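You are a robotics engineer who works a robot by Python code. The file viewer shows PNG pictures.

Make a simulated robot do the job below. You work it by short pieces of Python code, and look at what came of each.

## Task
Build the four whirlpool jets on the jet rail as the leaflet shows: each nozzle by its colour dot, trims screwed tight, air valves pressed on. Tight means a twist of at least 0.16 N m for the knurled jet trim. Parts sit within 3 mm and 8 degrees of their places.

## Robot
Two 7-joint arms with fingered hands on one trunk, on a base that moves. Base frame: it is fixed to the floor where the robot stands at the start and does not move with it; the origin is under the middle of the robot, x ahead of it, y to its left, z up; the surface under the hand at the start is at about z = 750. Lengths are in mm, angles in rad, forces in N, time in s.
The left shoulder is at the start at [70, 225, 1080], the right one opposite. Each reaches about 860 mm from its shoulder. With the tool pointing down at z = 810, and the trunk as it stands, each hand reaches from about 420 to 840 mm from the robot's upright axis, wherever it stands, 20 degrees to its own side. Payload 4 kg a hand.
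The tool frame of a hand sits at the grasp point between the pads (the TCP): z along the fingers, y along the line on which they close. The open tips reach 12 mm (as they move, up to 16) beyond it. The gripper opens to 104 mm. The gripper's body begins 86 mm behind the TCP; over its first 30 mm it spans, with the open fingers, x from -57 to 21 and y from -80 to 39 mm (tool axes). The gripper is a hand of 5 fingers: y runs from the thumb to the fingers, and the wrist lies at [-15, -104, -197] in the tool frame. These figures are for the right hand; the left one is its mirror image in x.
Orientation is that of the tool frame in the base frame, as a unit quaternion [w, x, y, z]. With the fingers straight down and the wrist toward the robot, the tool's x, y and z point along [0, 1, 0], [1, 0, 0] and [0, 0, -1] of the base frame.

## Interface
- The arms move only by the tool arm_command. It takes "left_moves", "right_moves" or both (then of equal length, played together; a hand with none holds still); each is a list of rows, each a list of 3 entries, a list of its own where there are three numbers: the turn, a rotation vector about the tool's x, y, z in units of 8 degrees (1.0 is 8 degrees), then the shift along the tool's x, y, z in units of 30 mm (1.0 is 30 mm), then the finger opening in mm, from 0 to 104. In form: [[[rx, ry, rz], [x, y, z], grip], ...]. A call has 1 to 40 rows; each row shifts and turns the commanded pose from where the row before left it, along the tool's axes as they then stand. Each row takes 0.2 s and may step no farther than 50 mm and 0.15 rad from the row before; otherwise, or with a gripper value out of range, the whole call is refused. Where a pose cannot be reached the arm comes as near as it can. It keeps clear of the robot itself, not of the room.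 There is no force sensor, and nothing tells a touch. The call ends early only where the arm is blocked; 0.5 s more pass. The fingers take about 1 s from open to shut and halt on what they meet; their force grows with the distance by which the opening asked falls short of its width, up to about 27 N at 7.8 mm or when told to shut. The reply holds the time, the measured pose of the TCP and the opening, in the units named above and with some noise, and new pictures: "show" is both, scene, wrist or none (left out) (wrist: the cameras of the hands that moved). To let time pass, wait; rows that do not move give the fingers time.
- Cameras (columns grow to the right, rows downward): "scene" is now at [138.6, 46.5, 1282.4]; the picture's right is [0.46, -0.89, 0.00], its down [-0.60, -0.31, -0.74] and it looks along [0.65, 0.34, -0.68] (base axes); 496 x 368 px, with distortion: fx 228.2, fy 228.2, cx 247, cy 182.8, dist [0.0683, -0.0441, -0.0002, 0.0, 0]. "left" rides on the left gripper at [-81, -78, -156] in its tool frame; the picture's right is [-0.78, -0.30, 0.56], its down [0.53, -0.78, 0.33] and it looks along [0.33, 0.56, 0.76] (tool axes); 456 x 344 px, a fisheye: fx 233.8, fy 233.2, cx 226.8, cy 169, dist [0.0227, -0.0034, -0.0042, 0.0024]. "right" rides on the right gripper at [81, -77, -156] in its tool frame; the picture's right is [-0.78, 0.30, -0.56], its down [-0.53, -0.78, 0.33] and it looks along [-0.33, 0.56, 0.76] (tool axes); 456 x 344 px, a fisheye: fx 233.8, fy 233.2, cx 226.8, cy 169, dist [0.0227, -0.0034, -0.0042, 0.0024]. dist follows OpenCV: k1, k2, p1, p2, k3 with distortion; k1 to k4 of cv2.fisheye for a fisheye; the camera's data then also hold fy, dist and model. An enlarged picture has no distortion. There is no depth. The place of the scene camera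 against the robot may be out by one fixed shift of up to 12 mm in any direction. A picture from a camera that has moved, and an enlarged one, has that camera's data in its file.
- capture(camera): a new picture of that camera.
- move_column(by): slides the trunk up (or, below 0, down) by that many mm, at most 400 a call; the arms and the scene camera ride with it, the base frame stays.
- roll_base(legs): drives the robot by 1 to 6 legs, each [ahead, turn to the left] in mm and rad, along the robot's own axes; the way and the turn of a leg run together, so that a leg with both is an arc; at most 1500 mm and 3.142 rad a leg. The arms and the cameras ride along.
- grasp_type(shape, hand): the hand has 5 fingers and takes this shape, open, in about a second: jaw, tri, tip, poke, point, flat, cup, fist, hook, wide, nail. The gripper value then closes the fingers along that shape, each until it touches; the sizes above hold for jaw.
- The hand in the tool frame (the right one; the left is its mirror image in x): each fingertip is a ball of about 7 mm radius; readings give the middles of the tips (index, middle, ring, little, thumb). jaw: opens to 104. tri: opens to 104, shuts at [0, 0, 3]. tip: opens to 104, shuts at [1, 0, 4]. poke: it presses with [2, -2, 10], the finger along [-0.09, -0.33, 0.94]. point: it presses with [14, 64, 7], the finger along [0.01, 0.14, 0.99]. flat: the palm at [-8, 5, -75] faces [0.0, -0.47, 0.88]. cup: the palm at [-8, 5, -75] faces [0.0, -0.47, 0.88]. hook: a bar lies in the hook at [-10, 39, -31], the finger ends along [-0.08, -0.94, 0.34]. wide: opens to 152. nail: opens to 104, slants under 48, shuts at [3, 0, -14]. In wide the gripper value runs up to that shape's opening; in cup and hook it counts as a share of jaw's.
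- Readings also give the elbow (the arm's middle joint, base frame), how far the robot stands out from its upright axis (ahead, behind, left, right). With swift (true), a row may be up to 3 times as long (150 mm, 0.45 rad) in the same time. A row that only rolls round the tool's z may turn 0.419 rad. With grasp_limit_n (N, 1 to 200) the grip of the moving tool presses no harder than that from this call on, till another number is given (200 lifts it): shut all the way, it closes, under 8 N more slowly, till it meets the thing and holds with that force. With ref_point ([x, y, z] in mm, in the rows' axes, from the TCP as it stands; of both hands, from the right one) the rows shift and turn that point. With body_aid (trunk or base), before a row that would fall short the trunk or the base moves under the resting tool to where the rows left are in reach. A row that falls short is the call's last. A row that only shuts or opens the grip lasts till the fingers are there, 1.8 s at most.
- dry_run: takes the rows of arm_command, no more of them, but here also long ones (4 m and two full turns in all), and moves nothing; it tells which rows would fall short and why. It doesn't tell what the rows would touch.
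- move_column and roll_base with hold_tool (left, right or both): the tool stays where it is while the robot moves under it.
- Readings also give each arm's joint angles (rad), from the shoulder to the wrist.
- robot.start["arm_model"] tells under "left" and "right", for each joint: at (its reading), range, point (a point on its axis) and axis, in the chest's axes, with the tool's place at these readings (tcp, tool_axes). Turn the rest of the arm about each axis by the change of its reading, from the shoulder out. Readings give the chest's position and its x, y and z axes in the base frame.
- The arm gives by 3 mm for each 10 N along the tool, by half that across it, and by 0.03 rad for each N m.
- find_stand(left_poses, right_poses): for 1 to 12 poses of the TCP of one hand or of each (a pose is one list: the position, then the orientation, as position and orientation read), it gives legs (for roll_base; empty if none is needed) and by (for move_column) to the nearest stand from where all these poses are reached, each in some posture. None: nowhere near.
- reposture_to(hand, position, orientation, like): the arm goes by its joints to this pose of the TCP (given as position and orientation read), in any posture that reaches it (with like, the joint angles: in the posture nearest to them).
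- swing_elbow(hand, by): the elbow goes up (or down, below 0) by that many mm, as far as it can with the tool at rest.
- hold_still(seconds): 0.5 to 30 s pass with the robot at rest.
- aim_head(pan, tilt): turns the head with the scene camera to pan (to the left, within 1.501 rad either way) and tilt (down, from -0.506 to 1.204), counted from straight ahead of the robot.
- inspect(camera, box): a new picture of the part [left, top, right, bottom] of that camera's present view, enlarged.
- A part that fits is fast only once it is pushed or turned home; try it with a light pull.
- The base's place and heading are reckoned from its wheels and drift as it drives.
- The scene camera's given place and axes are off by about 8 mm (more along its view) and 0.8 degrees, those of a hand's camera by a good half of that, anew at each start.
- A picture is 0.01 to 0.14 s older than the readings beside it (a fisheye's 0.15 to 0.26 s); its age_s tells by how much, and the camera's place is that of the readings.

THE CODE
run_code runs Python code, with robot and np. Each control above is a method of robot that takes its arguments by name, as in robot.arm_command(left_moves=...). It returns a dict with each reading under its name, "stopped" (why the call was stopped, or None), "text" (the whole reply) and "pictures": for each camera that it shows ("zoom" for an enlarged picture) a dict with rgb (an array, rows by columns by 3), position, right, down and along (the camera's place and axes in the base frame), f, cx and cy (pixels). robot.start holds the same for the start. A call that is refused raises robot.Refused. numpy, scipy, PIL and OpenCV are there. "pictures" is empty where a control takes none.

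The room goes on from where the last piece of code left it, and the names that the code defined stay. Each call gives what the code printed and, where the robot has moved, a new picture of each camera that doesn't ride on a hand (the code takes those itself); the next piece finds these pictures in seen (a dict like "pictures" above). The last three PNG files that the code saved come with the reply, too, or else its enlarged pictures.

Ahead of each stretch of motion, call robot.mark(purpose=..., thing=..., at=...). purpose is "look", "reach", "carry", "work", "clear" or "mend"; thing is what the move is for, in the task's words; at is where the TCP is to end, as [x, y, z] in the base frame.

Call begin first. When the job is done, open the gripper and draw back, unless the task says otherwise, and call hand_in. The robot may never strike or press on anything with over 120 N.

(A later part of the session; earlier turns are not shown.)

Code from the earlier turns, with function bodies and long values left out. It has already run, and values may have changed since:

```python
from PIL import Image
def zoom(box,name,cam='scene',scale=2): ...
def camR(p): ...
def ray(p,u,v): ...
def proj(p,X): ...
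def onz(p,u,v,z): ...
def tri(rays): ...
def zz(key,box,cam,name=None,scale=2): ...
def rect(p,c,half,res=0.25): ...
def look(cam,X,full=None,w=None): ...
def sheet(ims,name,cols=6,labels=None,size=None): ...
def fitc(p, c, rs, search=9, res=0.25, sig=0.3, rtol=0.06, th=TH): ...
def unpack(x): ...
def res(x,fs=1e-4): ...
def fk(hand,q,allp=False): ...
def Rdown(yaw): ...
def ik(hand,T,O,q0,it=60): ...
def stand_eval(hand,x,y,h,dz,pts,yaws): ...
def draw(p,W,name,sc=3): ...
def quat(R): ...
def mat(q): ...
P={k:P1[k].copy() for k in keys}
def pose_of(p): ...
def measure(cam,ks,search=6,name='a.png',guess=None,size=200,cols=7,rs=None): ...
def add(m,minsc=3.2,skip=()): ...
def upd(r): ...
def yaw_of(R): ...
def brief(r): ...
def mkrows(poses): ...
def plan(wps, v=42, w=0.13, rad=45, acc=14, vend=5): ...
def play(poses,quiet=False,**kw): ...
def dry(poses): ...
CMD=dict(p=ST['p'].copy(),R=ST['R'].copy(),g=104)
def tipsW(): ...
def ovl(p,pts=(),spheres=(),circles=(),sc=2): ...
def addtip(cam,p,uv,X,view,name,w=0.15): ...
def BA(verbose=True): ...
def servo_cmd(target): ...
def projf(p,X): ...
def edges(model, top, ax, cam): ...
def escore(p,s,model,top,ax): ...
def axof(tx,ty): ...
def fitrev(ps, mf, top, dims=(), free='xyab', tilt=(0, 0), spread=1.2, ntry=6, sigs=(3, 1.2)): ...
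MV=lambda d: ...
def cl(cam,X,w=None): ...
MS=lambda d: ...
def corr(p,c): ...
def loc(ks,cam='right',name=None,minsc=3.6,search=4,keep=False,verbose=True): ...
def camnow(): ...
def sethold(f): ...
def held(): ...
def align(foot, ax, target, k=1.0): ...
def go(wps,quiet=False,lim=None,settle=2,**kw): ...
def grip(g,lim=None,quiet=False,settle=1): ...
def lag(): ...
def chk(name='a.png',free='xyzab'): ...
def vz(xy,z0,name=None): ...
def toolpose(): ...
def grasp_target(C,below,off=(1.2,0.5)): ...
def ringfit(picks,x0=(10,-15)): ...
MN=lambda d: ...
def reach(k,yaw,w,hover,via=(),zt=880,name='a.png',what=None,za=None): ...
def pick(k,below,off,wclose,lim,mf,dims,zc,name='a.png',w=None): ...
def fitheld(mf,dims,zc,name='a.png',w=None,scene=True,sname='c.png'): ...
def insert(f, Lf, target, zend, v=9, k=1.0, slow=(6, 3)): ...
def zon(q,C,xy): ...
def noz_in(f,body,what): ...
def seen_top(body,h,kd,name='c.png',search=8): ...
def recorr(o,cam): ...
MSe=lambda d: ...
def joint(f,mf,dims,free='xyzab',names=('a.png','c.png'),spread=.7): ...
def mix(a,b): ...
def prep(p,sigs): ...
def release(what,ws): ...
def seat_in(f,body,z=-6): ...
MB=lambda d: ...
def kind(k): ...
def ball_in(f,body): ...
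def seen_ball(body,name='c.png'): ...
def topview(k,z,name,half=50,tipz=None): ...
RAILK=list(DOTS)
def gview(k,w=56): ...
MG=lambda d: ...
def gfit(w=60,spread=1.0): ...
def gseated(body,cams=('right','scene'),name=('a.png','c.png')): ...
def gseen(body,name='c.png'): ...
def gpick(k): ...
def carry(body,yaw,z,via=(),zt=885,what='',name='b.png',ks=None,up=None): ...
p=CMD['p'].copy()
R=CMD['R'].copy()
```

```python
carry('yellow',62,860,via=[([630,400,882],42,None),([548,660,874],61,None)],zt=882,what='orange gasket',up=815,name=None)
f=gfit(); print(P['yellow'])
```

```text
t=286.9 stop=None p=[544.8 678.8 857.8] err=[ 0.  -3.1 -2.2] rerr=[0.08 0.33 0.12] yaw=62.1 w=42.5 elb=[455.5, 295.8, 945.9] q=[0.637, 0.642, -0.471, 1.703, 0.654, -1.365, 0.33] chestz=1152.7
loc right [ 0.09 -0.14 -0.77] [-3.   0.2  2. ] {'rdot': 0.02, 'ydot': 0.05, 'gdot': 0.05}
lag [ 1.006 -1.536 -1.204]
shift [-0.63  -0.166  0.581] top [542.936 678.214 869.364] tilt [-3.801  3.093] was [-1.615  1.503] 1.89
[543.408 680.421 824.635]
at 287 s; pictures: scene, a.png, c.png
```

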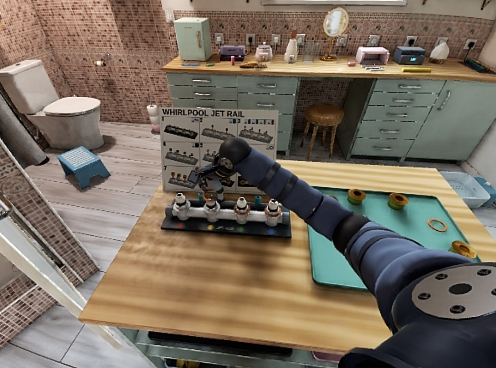

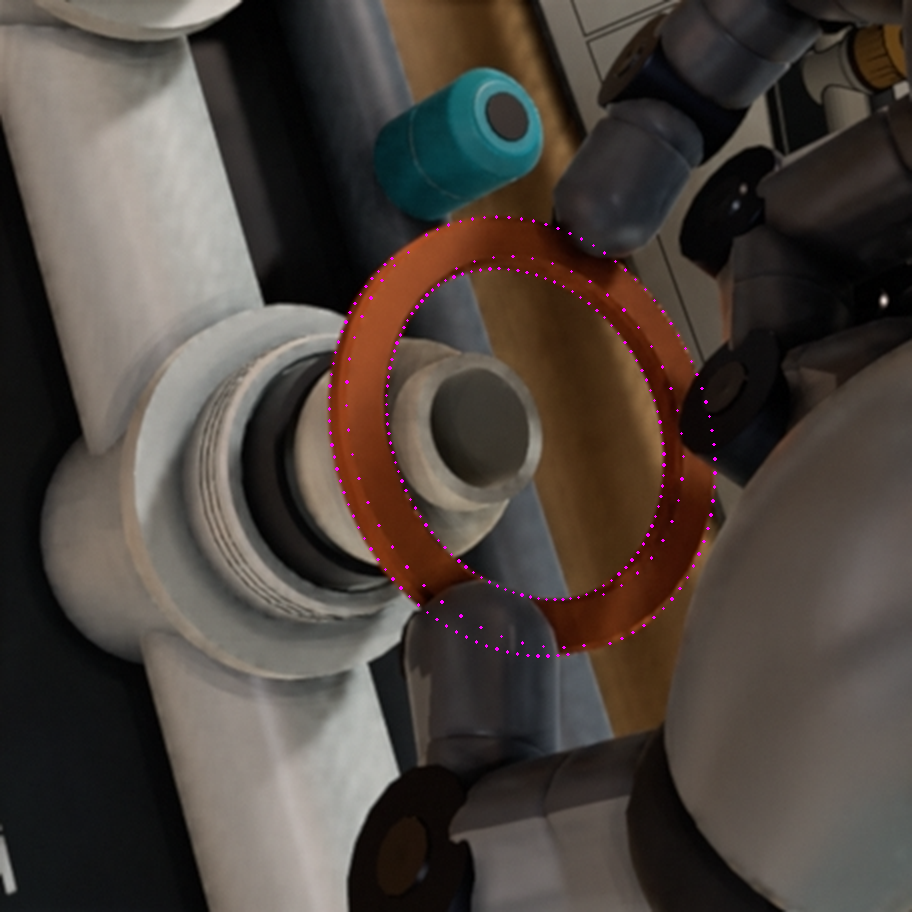

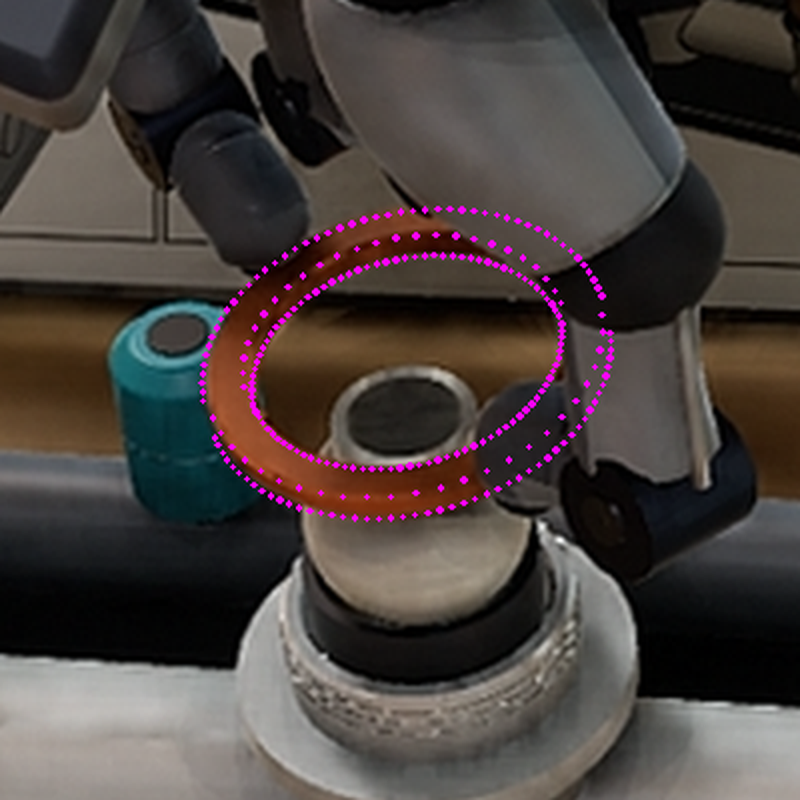

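```python
insert(f,3.3,P['yellow']+np.array([0,0.3,0]),P['yellow'][2]+9.3,k=1.1,slow=(3,3))
loc(RAILK); f=gfit(); print(P['yellow'])
```

```text
move [ -0.185   3.042 -32.   ]
t=288.7 stop=None p=[546.4 681.7 827.1] err=[ 1.8 -3.3 -0.9] rerr=[-0.12 -0.05  0.21] yaw=62.2 w=42.5 elb=[444.7, 283.3, 933.2] q=[0.565, 0.632, -0.436, 1.642, 0.7, -1.239, 0.298] chestz=1152.7
loc right [ 0.34 -0.46 -1.54] [0.5 1.1 1. ] {'rdot': 0.03, 'ydot': 0.02, 'gdot': 0.05}
shift [-0.403  0.129  0.308] top [544.516 680.998 837.174] tilt [-0.711  0.055] was [-0.006 -0.189] 1.84
[543.408 680.421 824.635]
at 289 s; pictures: scene, a.png, c.png
```

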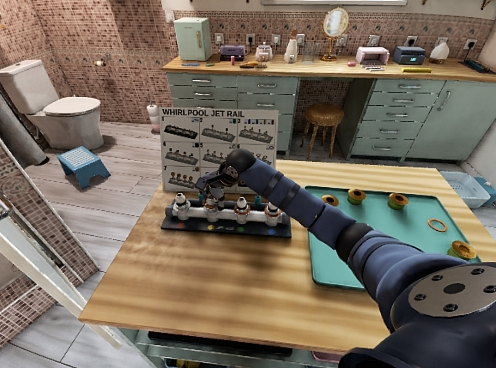

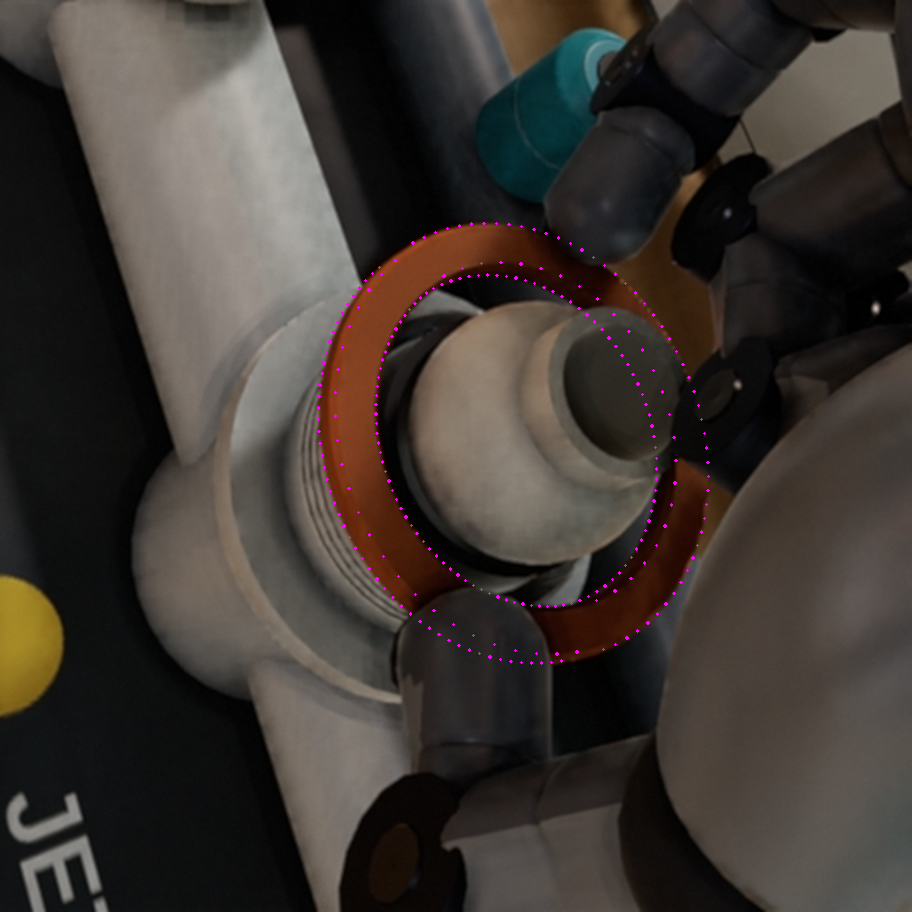

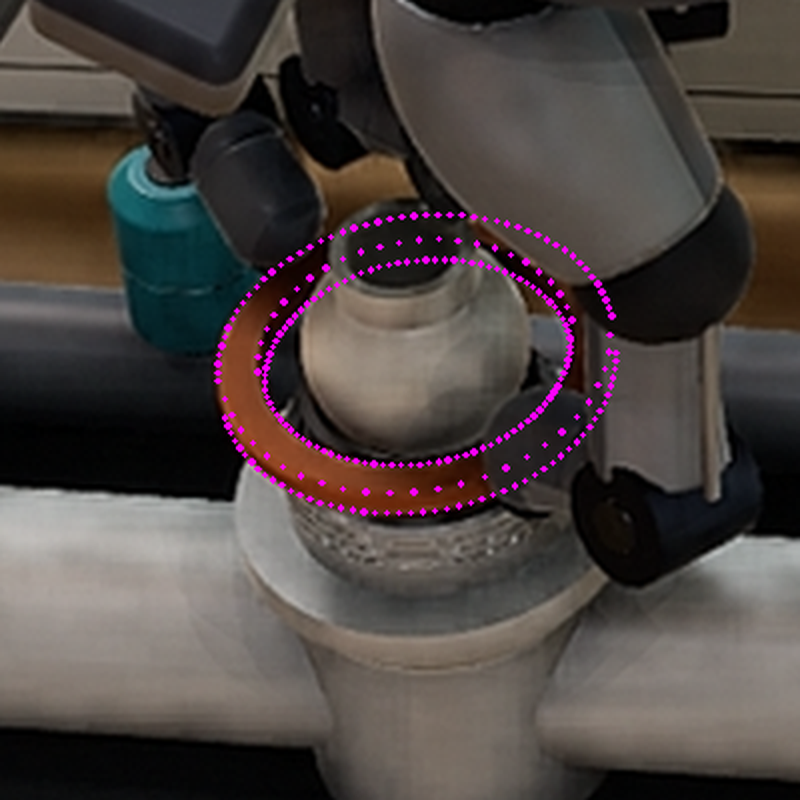

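```python
p=CMD['p']+np.array([-1.2,-0.7,-0.6])
play([(p,CMD['R'],0)]*3)
loc(RAILK); f=gfit(); print(P['yellow'])
```

```text
t=289.4 stop=None p=[543.6 681.1 827.1] err=[ 0.2 -3.2 -0.3] rerr=[-0.12 -0.05  0.21] yaw=62.2 w=42.5 elb=[444.7, 283.3, 933.2] q=[0.564, 0.632, -0.438, 1.648, 0.698, -1.239, 0.302] chestz=1152.7
loc right [ 0.22 -0.91 -0.19] [3.2 2.1 1.8] {'rdot': 0.01, 'ydot': 0.06, 'gdot': 0.04}
shift [-0.151  0.263 -0.177] top [543.779 681.217 836.776] tilt [-1.465  0.24 ] was [-0.116 -0.387] 1.75
[543.408 680.421 824.635]
at 289 s; pictures: scene, a.png, c.png
```

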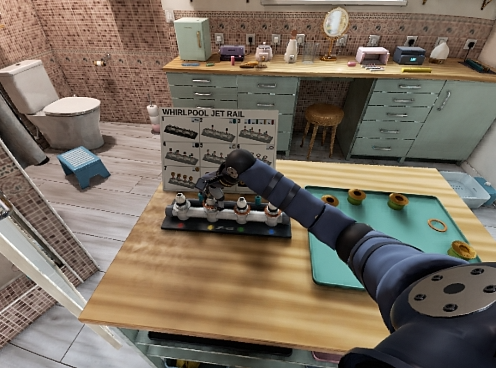

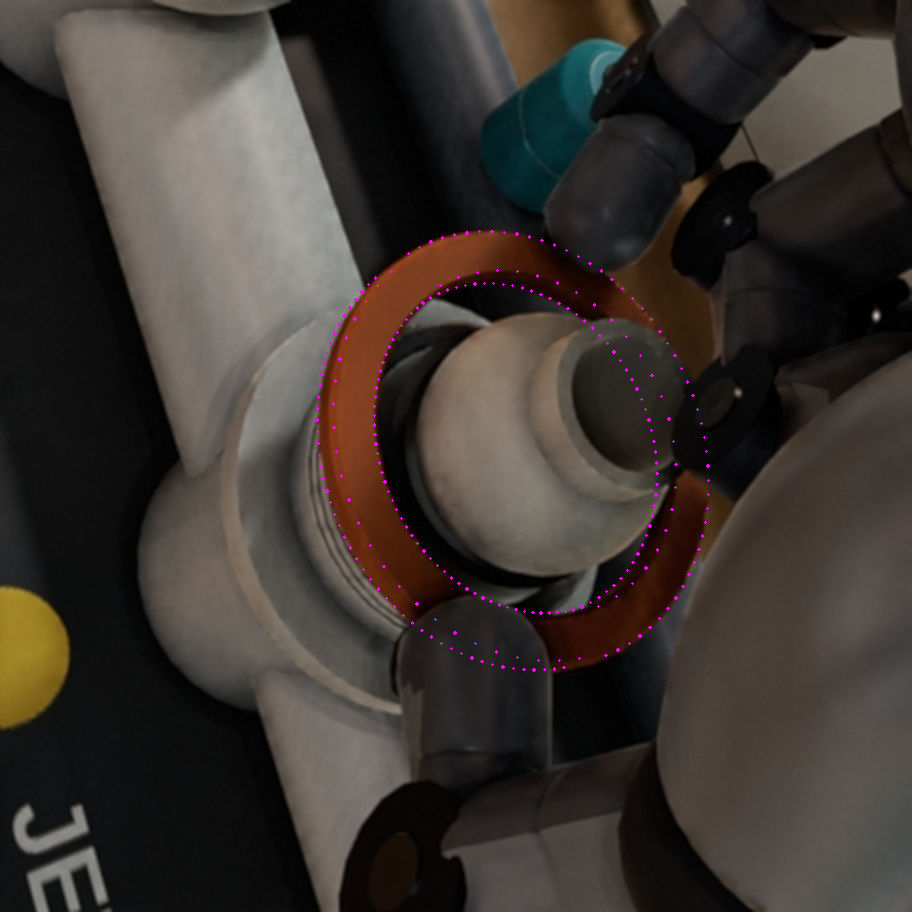

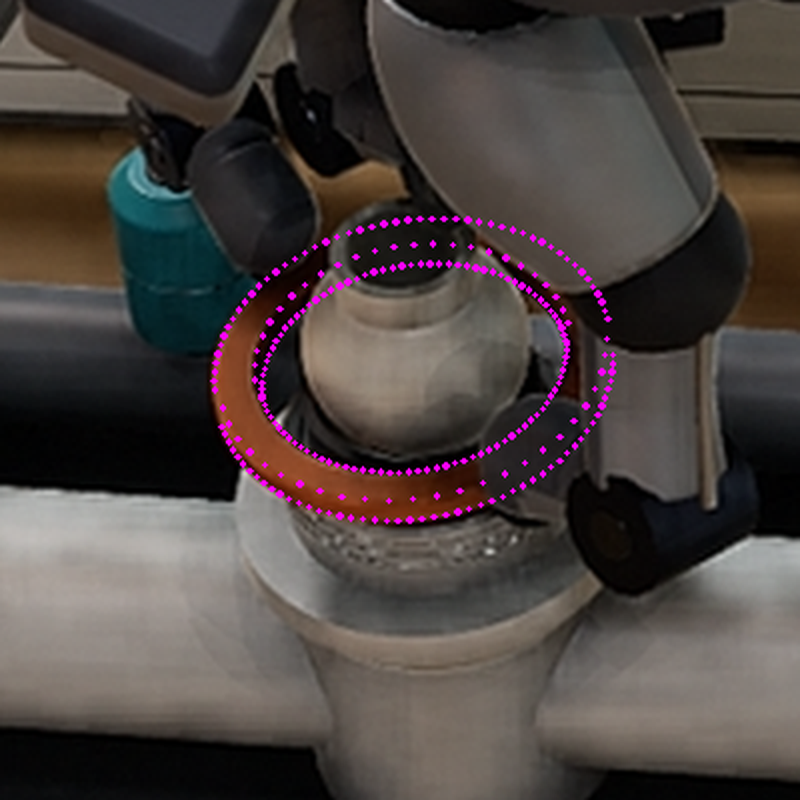

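```python
p=CMD['p']+np.array([0.0,-0.9,0])
play([(p,CMD['R'],0)]*3)
loc(RAILK); f=gfit(); d=f['top']-P['yellow']; print(d)
if np.hypot(*d[:2])<0.75:
    robot.mark(purpose='clear',thing='orange gasket',at=(CMD['p']+[0,0,4]).round().tolist())
    p=CMD['p'].copy(); R=CMD['R'].copy()
    play([(p+[0,0,1],R,55),(p+[0,0,4],R,56)],grasp_limit_n=200)
    CMD['g']=55
    reach('gas4',-10,51,772,via=[([640,400,884],35,None)],zt=884,za=815,what='orange gasket',name='tmp.jpg')
    gseen('yellow')
```

```text
t=290.1 stop=None p=[543.1 680.7 826. ] err=[-0.3 -2.7 -1.4] rerr=[-0.12 -0.05  0.21] yaw=62.2 w=42.5 elb=[445.7, 284.5, 932.0] q=[0.559, 0.634, -0.436, 1.655, 0.698, -1.241, 0.304] chestz=1152.7
loc right [ 0.43 -0.69 -0.13] [2.6 4.  1. ] {'rdot': 0.0, 'ydot': 0.05, 'gdot': 0.04}
shift [ 0.089  0.097 -0.322] top [542.636 680.157 836.596] tilt [-1.026 -0.103] was [-0.189 -0.311] 1.79
[-0.772 -0.264 11.962]
at 290 s; pictures: scene, a.png, c.png
```

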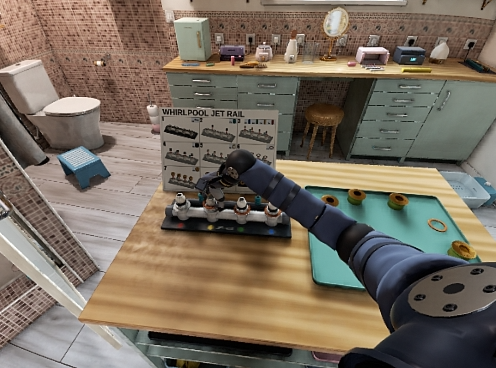

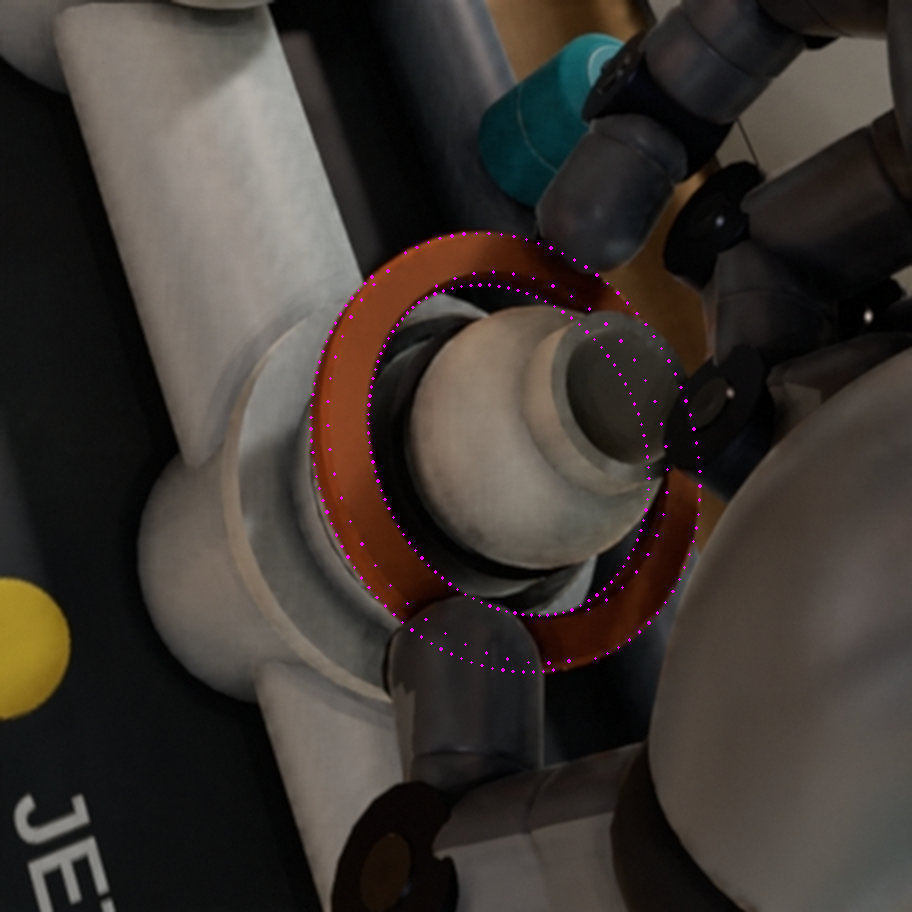

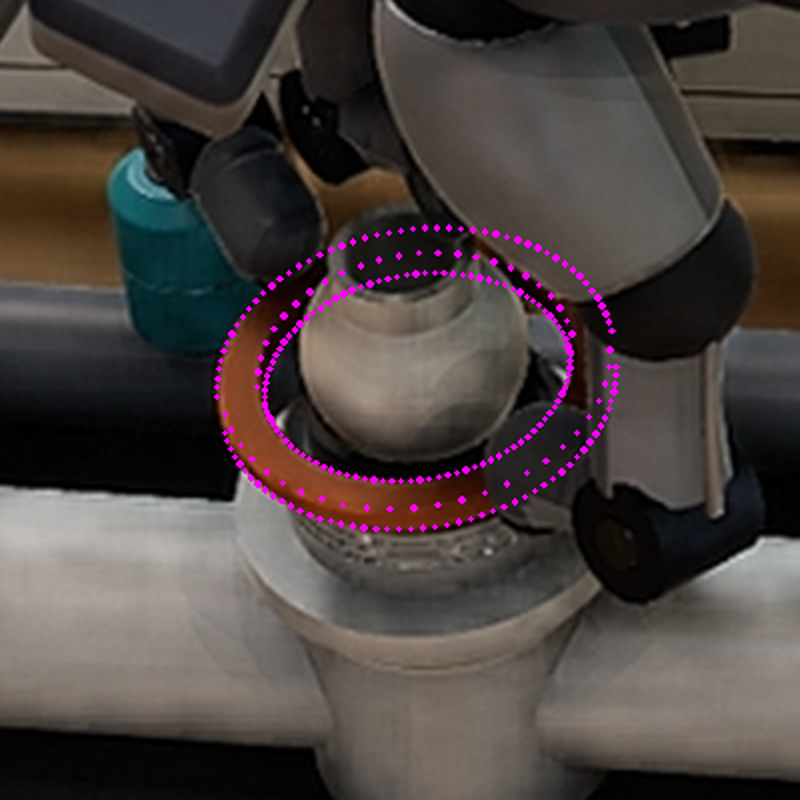

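```python
robot.mark(purpose='clear',thing='orange gasket',at=(CMD['p']+[0,0,4]).round().tolist())
p=CMD['p'].copy()+[0.5,0.2,0]; R=CMD['R'].copy()
play([(p,R,0),(p+[0,0,1],R,55),(p+[0,0,4],R,56)],grasp_limit_n=200)
CMD['g']=55
reach('gas4',-10,51,772,via=[([640,400,884],35,None)],zt=884,za=815,what='orange gasket',name='tmp.jpg')
gseen('yellow')
```

```text
t=291.2 stop=None p=[544.9 681.3 831.8] err=[ 1.  -2.3  0.4] rerr=[-0.12 -0.05  0.21] yaw=62.2 w=55.6 elb=[446.1, 282.4, 934.3] q=[0.567, 0.635, -0.435, 1.655, 0.703, -1.25, 0.304] chestz=1152.7
t=296.5 stop=None p=[754.6  -4.3 771.5] err=[ 1.7 -1.6 -0.5] rerr=[-0.16  0.01  0.02] yaw=-10.0 w=52.5 elb=[338.2, 35.7, 960.4] q=[-0.529, 0.808, 1.093, 1.178, 0.752, -0.998, 0.12] chestz=1151.4
loc right [ 0.28  0.1  -0.13] [-1.7  1.1  2.5] {'trim3': 0.02, 'gas4': 0.02}
lag [ 3.174 -1.865 -2.025]
yellow ball top rel [-1.065 -0.197 32.   ] tilt [-0.19  -0.459] 3.39
at 297 s; pictures: scene, c.png
```

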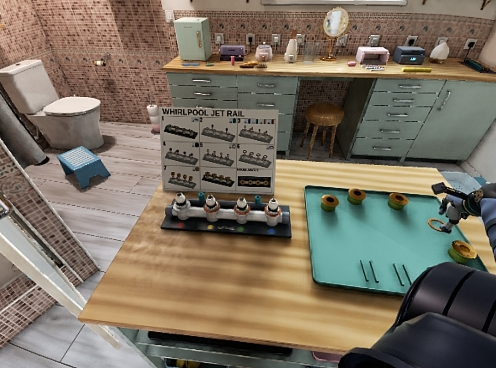

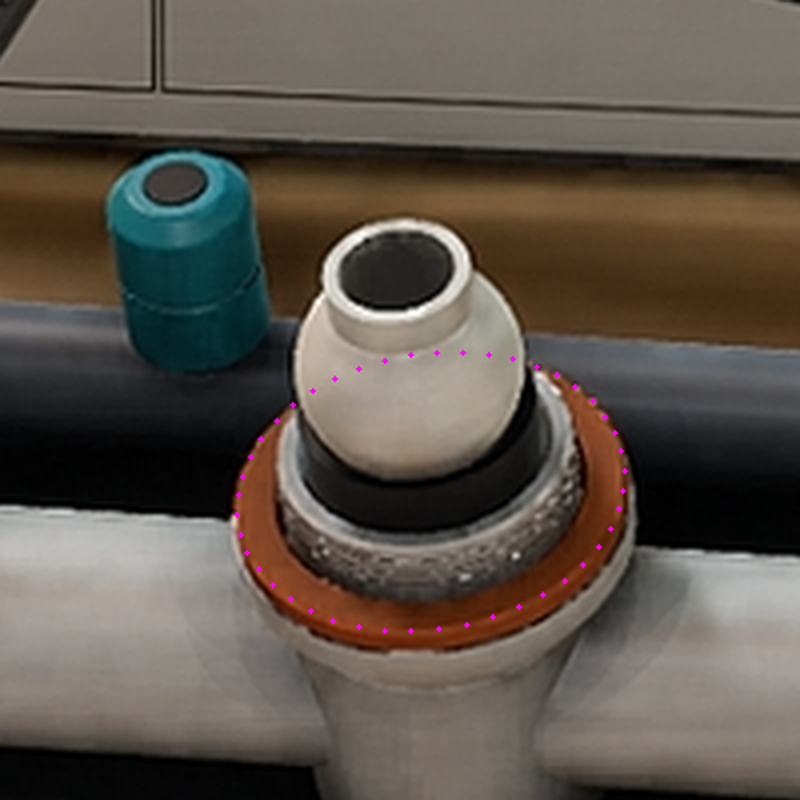

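```python
NEXT='red'
gpick('gas4')
```

```text
corr [ -0.68    0.926 -21.087]
t=299.0 stop=None p=[751.9  -4.3 749.1] err=[-0.3 -2.5  1. ] rerr=[-0.09 -0.07  0.02] yaw=-10.0 w=43.2 elb=[336.1, 39.1, 953.9] q=[-0.501, 0.789, 1.058, 1.138, 0.745, -0.946, 0.103] chestz=1150.6
[[1.0, 29.4, -13.7], [0.9, -29.8, -14.9]]
t=300.2 stop=None p=[752.3  -3.6 773.9] err=[ 0.1 -1.8 -1. ] rerr=[-0.16  0.01  0.02] yaw=-10.0 w=43.2 elb=[340.4, 38.0, 962.3] q=[-0.534, 0.801, 1.103, 1.197, 0.749, -1.012, 0.126] chestz=1149.9
[[1.0, 29.4, -13.7], [1.0, -28.7, -15.4]]
ring in tool [ 1.906  0.364 -9.304] [0.946 4.066] 3.3056385099948757
at 300 s; pictures: scene, a.png
```

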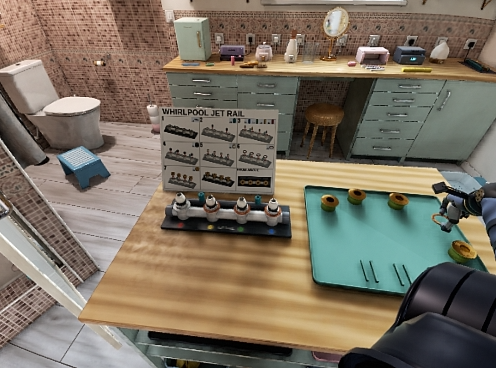

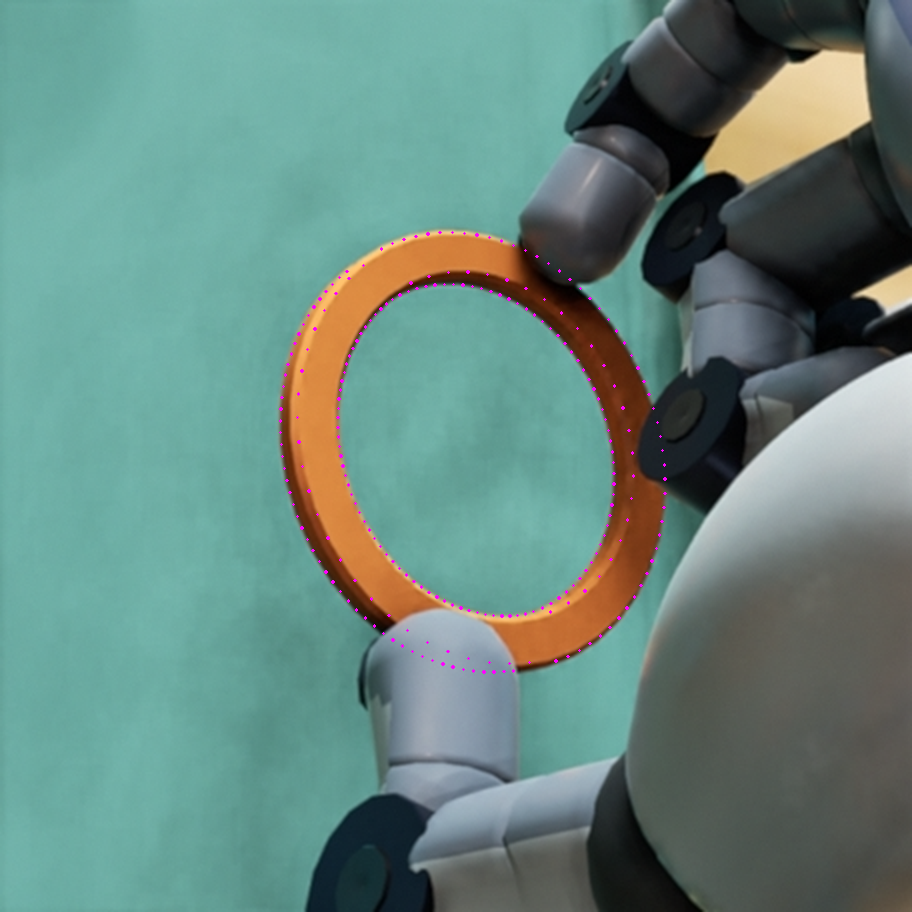

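```python
carry('red',66,862,via=[([630,400,882],36,None),([528,750,877],64,None)],zt=882,what='orange gasket',up=815,name=None)
f=gfit(spread=2.0); print(P['red'])
```

```text
t=305.7 stop=None p=[520.7 773.2 860.6] err=[-1.5 -2.2 -1.4] rerr=[-0.14 -0.09 -0.13] yaw=65.9 w=43.1 elb=[439.6, 382.3, 961.5] q=[0.838, 0.429, -0.609, 1.426, 0.592, -1.319, 0.284] chestz=1152.7
loc right [ 0.02  0.12 -0.01] [-0.9  0.1 -0.4] {'rdot': 0.01, 'ydot': 0.0}
lag [ 0.227  1.818 -1.567]
shift [-0.336 -0.033 -0.282] top [519.7   774.962 870.629] tilt [-9.333  5.287] was [-3.711  2.096] 1.87
[520.78  773.825 824.635]
at 306 s; pictures: scene, a.png, c.png
```

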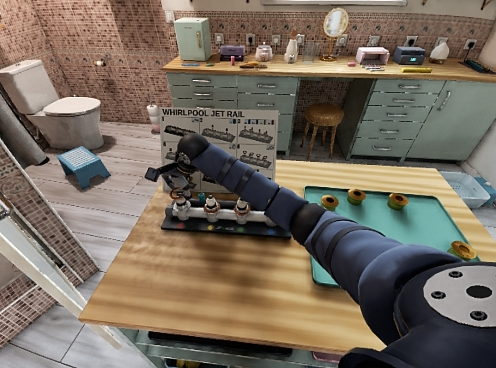

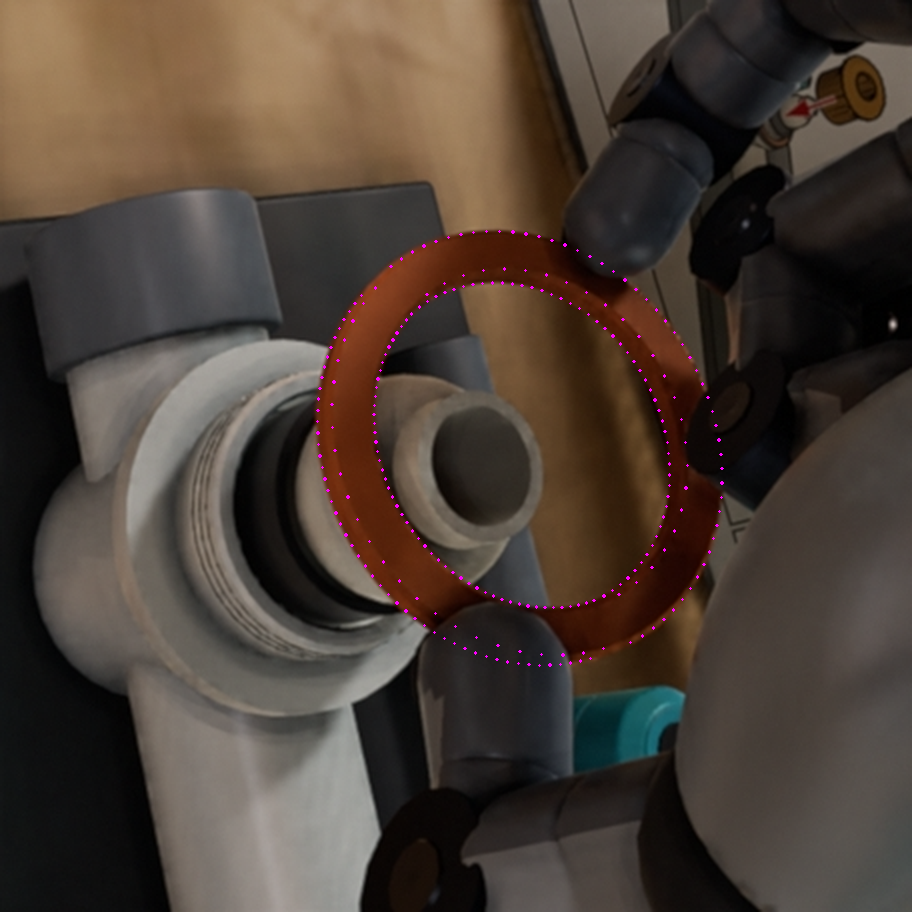

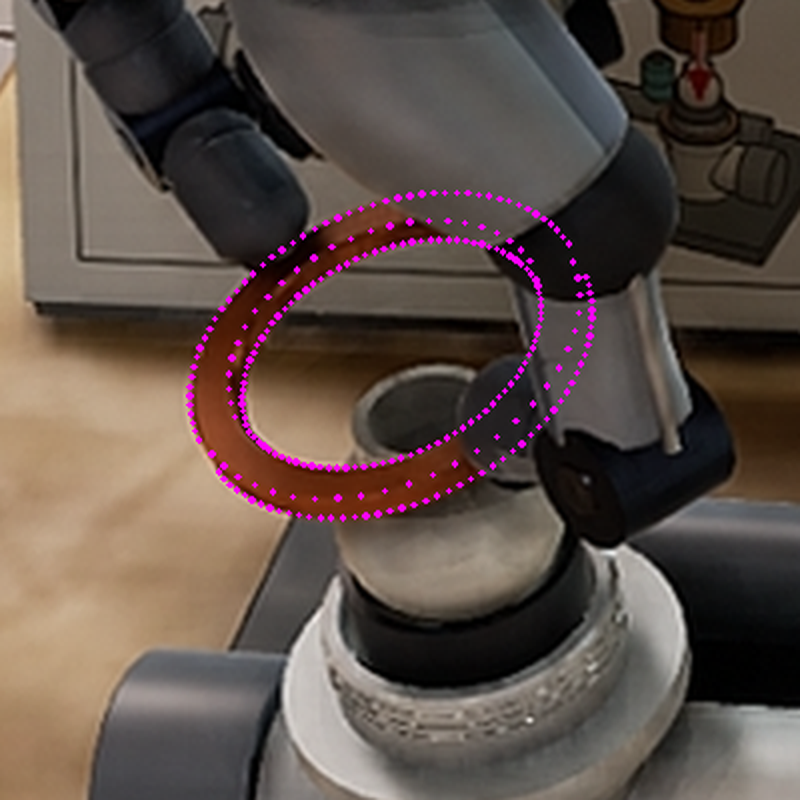

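```python
insert(f,3.3,P['red'],P['red'][2]+9.8,k=1.08,slow=(3,3))
loc(RAILK); f=gfit(); print(f['top']-P['red'])
```

```text
move [ -0.429  -0.282 -33.118]
t=307.6 stop=None p=[522.6 773.  825.8] err=[ 0.8 -2.1 -3.1] rerr=[ 0.03  0.02 -0.25] yaw=65.6 w=42.9 elb=[434.8, 365.5, 942.8] q=[0.745, 0.436, -0.51, 1.349, 0.75, -1.169, 0.211] chestz=1152.7
loc right [ 0.32 -0.59 -0.44] [1.3 2.7 1.6] {'rdot': 0.06, 'ydot': 0.05}
shift [-0.796 -0.     0.755] top [520.939 772.734 836.898] tilt [-0.13  -0.527] was [ 0.662 -0.878] 1.93
[ 0.159 -1.092 12.263]
at 308 s; pictures: scene, a.png, c.png
```

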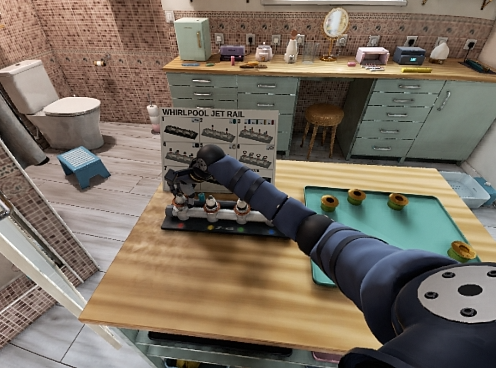

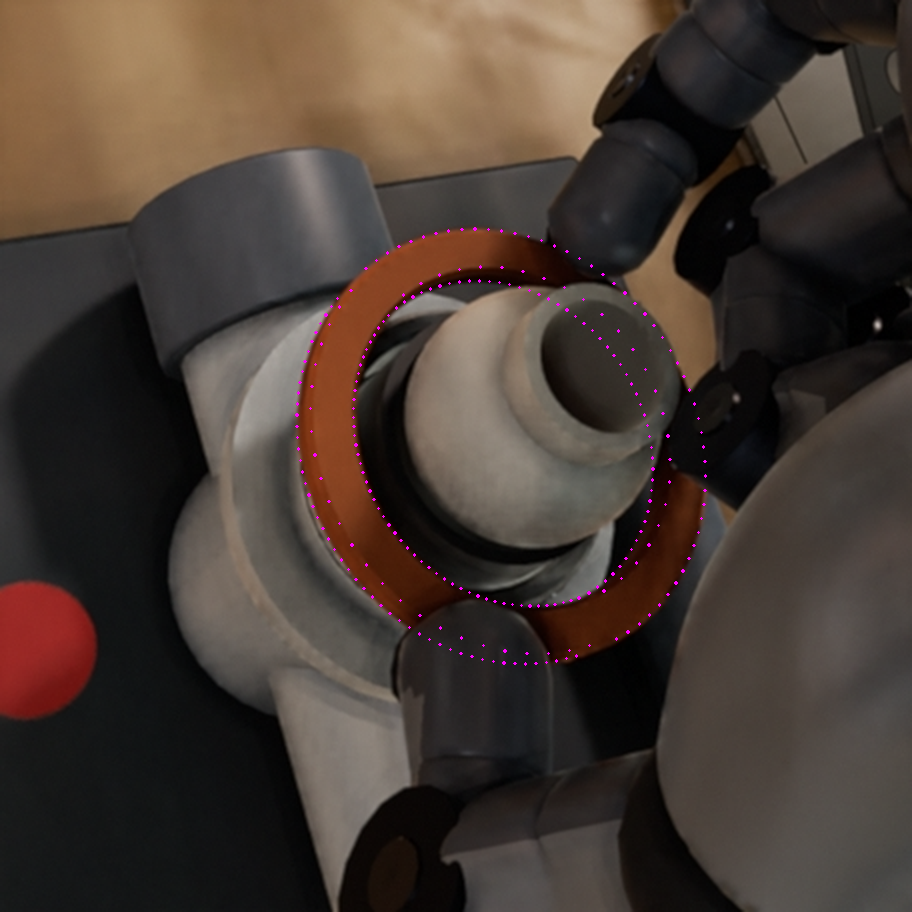

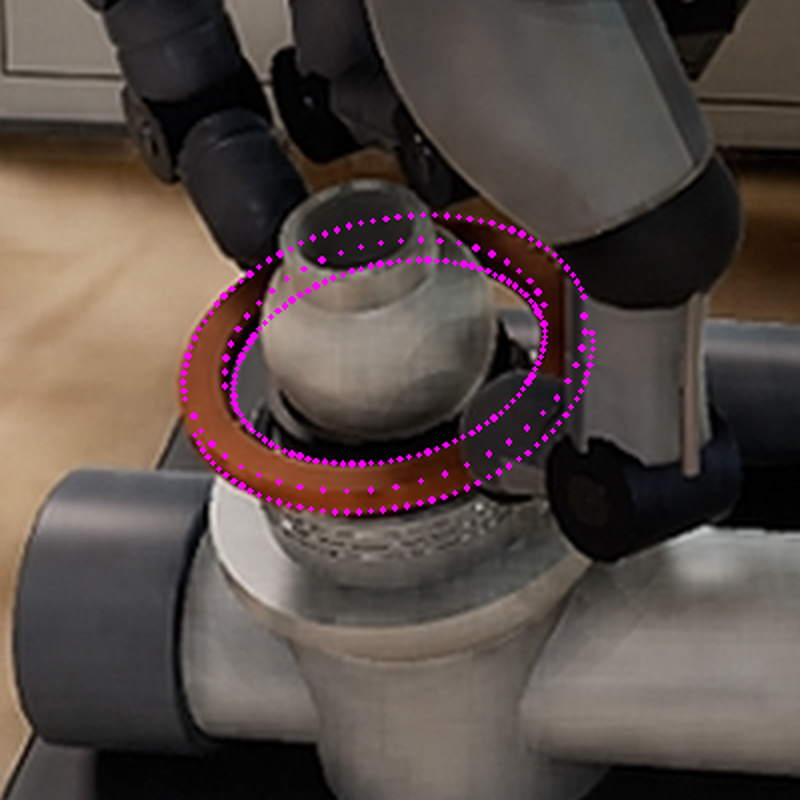

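```python
p=CMD['p']+np.array([-0.2,1.0,-0.3])
play([(p,CMD['R'],0)]*3)
loc(RAILK); f=gfit(); d=f['top']-P['red']; print(d)
if np.hypot(*d[:2])<0.85:
    robot.mark(purpose='clear',thing='orange gasket',at=(CMD['p']+[0,0,4]).round().tolist())
    p=CMD['p'].copy(); R=CMD['R'].copy()
    play([(p+[0,0,1],R,55),(p+[0,0,4],R,56)],grasp_limit_n=200)
    CMD['g']=56
    reach('trim1',45,90,830,via=[([650,430,884],52,None)],zt=886,za=850,what='jet trim',name='tmp.jpg')
    gseen('red')
```

```text
t=308.3 stop=None p=[522.5 773.3 825.6] err=[ 0.9 -2.8 -3. ] rerr=[ 0.03  0.02 -0.25] yaw=65.6 w=42.9 elb=[434.8, 365.5, 942.8] q=[0.745, 0.435, -0.51, 1.349, 0.75, -1.169, 0.211] chestz=1152.7
loc right [ 0.25 -0.87 -0.61] [1.9 2.1 2.2] {'rdot': 0.07, 'ydot': 0.06}
shift [-0.725  0.116  0.51 ] top [520.594 773.402 836.661] tilt [-0.342 -0.492] was [ 0.716 -0.94 ] 2.0
[-0.186 -0.423 12.026]
t=309.2 stop=None p=[521.1 773.1 830.6] err=[-0.5 -3.  -2. ] rerr=[ 0.14 -0.   -0.26] yaw=65.6 w=54.0 elb=[434.9, 365.7, 943.4] q=[0.75, 0.436, -0.508, 1.356, 0.75, -1.18, 0.216] chestz=1152.7
t=313.1 stop=None p=[723.8 321.8 829.2] err=[ 1.2 -4.4 -0.8] rerr=[-0.26 -0.02  0.18] yaw=45.2 w=89.8 elb=[404.7, 64.1, 985.8] q=[-0.335, 1.009, 0.564, 1.585, 1.126, -1.089, -0.148] chestz=1150.2
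loc right [ 0.29 -1.07 -0.29] [1.5 6.6 0.5] {'trim1': 0.04, 'trim3': 0.02}
lag [ 0.667 -0.192 -3.323]
red ball top rel [ 0.349  0.165 32.   ] tilt [-0.421 -0.335] 3.19
at 313 s; pictures: scene, a.png, c.png
```

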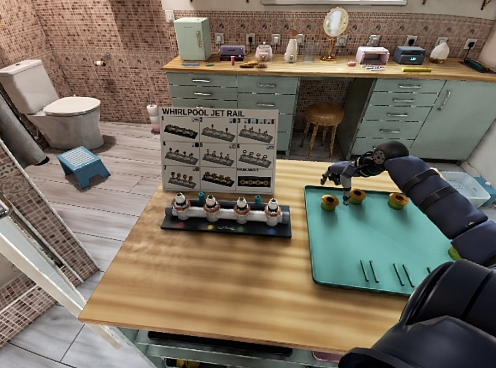

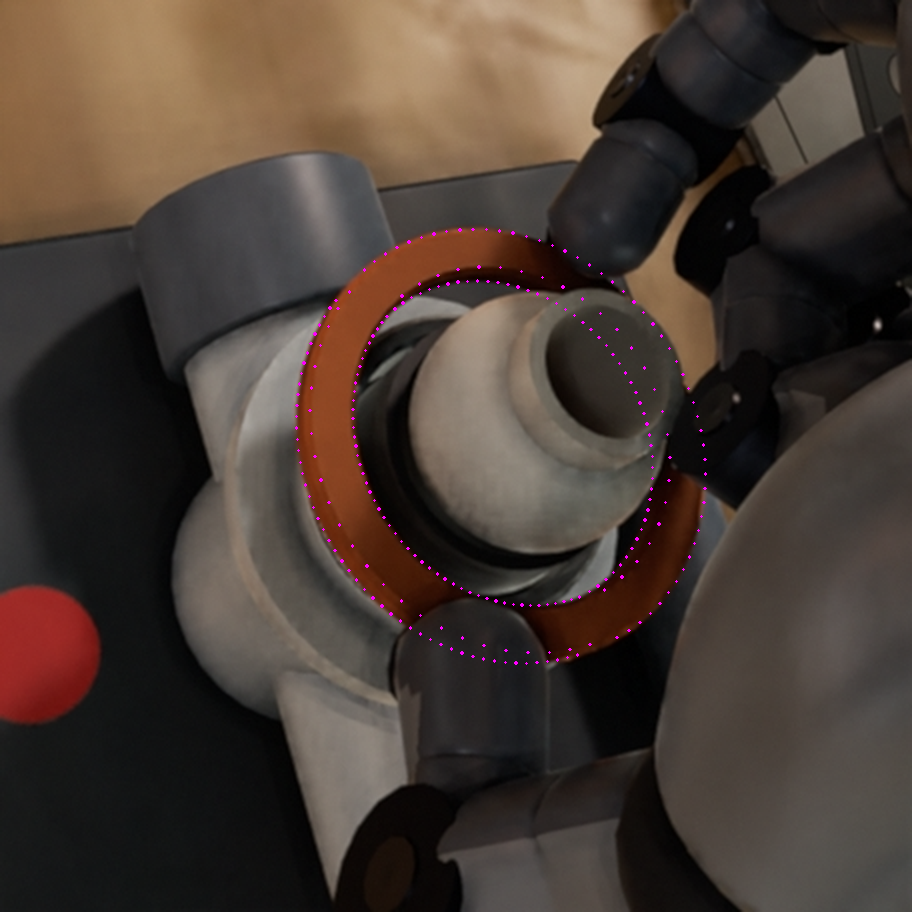

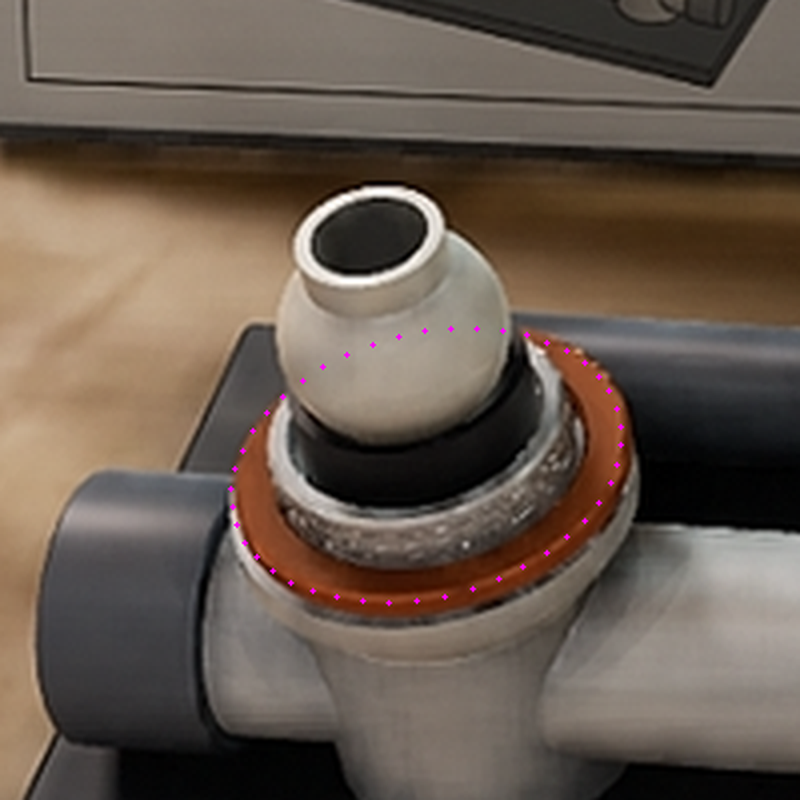

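```python
p=cl('right',P['trim1']-[0,0,12],50)
Image.fromarray(p['rgb']).resize((912,912),Image.LANCZOS).save('a.png')
zoom([160,150,280,200],'b.png',scale=2)
print(robot.start['arm_model']['right'].keys() if isinstance(robot.start['arm_model']['right'],dict) else '')
for b in ['blue','green','yellow','red']:
    X=np.r_[P[b][:2],850]
    for y0,y1 in [(60,170),(130,-110)]:
        poses=[(np.r_[X[:2],890],Rdown(60),80)]
        poses+=[(X,Rdown(y0),80)]
        ys=np.arange(y0,y1+np.sign(y1-y0),np.sign(y1-y0)*10)[1:]
        poses+=[(X,Rdown(y),80) for y in ys]
        t=dry(poses)
        print(b,y0,y1,'rows from 3 =',ys[0],':',t[:420] if isinstance(t,str) else t)
```

```text
dict_keys(['at', 'range', 'point', 'axis', 'slides', 'tcp', 'tool_axes'])
blue 60 170 rows from 3 = 70 : every row is in reach
right fingertips at the last pose, as now bent (base frame): [[538.0, 501.0, 845.0], [595.0, 500.0, 896.0], [600.0, 515.0, 905.0], [603.0, 527.0, 911.0], [641.0, 482.0, 846.0]]
blue 130 -110 rows from 3 = 120 : every row is in reach
right fingertips at the last pose, as now bent (base frame): [[571.0, 443.0, 845.0], [582.0, 499.0, 896.0], [568.0, 507.0, 905.0], [557.0, 512.0, 911.0], [607.0, 541.0, 846.0]]
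green 60 170 rows from 3 = 70 : every row is in reach
right fingertips at the last pose, as now bent (base frame): [[515.0, 594.0, 844.0], [571.0, 593.0, 896.0], [577.0, 608.0, 905.0], [580.0, 620.0, 911.0], [618.0, 576.0, 846.0]]
green 130 -110 rows from 3 = 120 : right hand would fall short: row 25, 26 (row 25: joint 6, 7 at its end (1 is at the shoulder); short by 2.0 mm and 0.192 rad; another posture of the arm reaches the last pose; with body_aid the robot looks for a place from which the rows are in reach)
right fingertips at the last pose, as now bent (base frame): [[548.0, 536.0, 845.0], [559.0, 592.0, 896.0], [545.0, 600.0, 905.0], [534.0, 605.0, 910.0], [584.0, 635.0,
yellow 60 170 rows from 3 = 70 : every row is in reach
right fingertips at the last pose, as now bent (base frame): [[492.0, 687.0, 844.0], [549.0, 686.0, 895.0], [554.0, 701.0, 904.0], [557.0, 713.0, 910.0], [595.0, 669.0, 845.0]]
yellow 130 -110 rows from 3 = 120 : every row is in reach
right fingertips at the last pose, as now bent (base frame): [[525.0, 629.0, 844.0], [536.0, 685.0, 895.0], [522.0, 693.0, 904.0], [511.0, 698.0, 910.0], [561.0, 728.0, 845.0]]
red 60 170 rows from 3 = 70 : right hand would fall short: row 12, 13 (row 12: joint 4 at its end (1 is at the shoulder); short by 3.0 mm and 0.087 rad; no clear posture reaches the last pose from here; it does with the base 100.0 mm ahead and 0.0 to the left; it does with the tool turned by [0.524, -0.087, 0.0] rad about the base axes; with body_aid the robot looks for a place from which the rows are in reach)
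right fingertips at the last pose, 
red 130 -110 rows from 3 = 120 : right hand would fall short: row 21, 22, 23, 24, 25, 26 (row 21: the arm is stretched; short by 1.0 mm and 0.087 rad; no clear posture reaches the last pose from here; it does with the base 200.0 mm ahead and 0.0 to the left; it does with the tool turned by [0.489, -0.175, 0.0] rad about the base axes; with body_aid the robot looks for a place from which the rows are in reach)
right fingertips at the last pose, as no
at 313 s; pictures: scene, a.png, b.png
```

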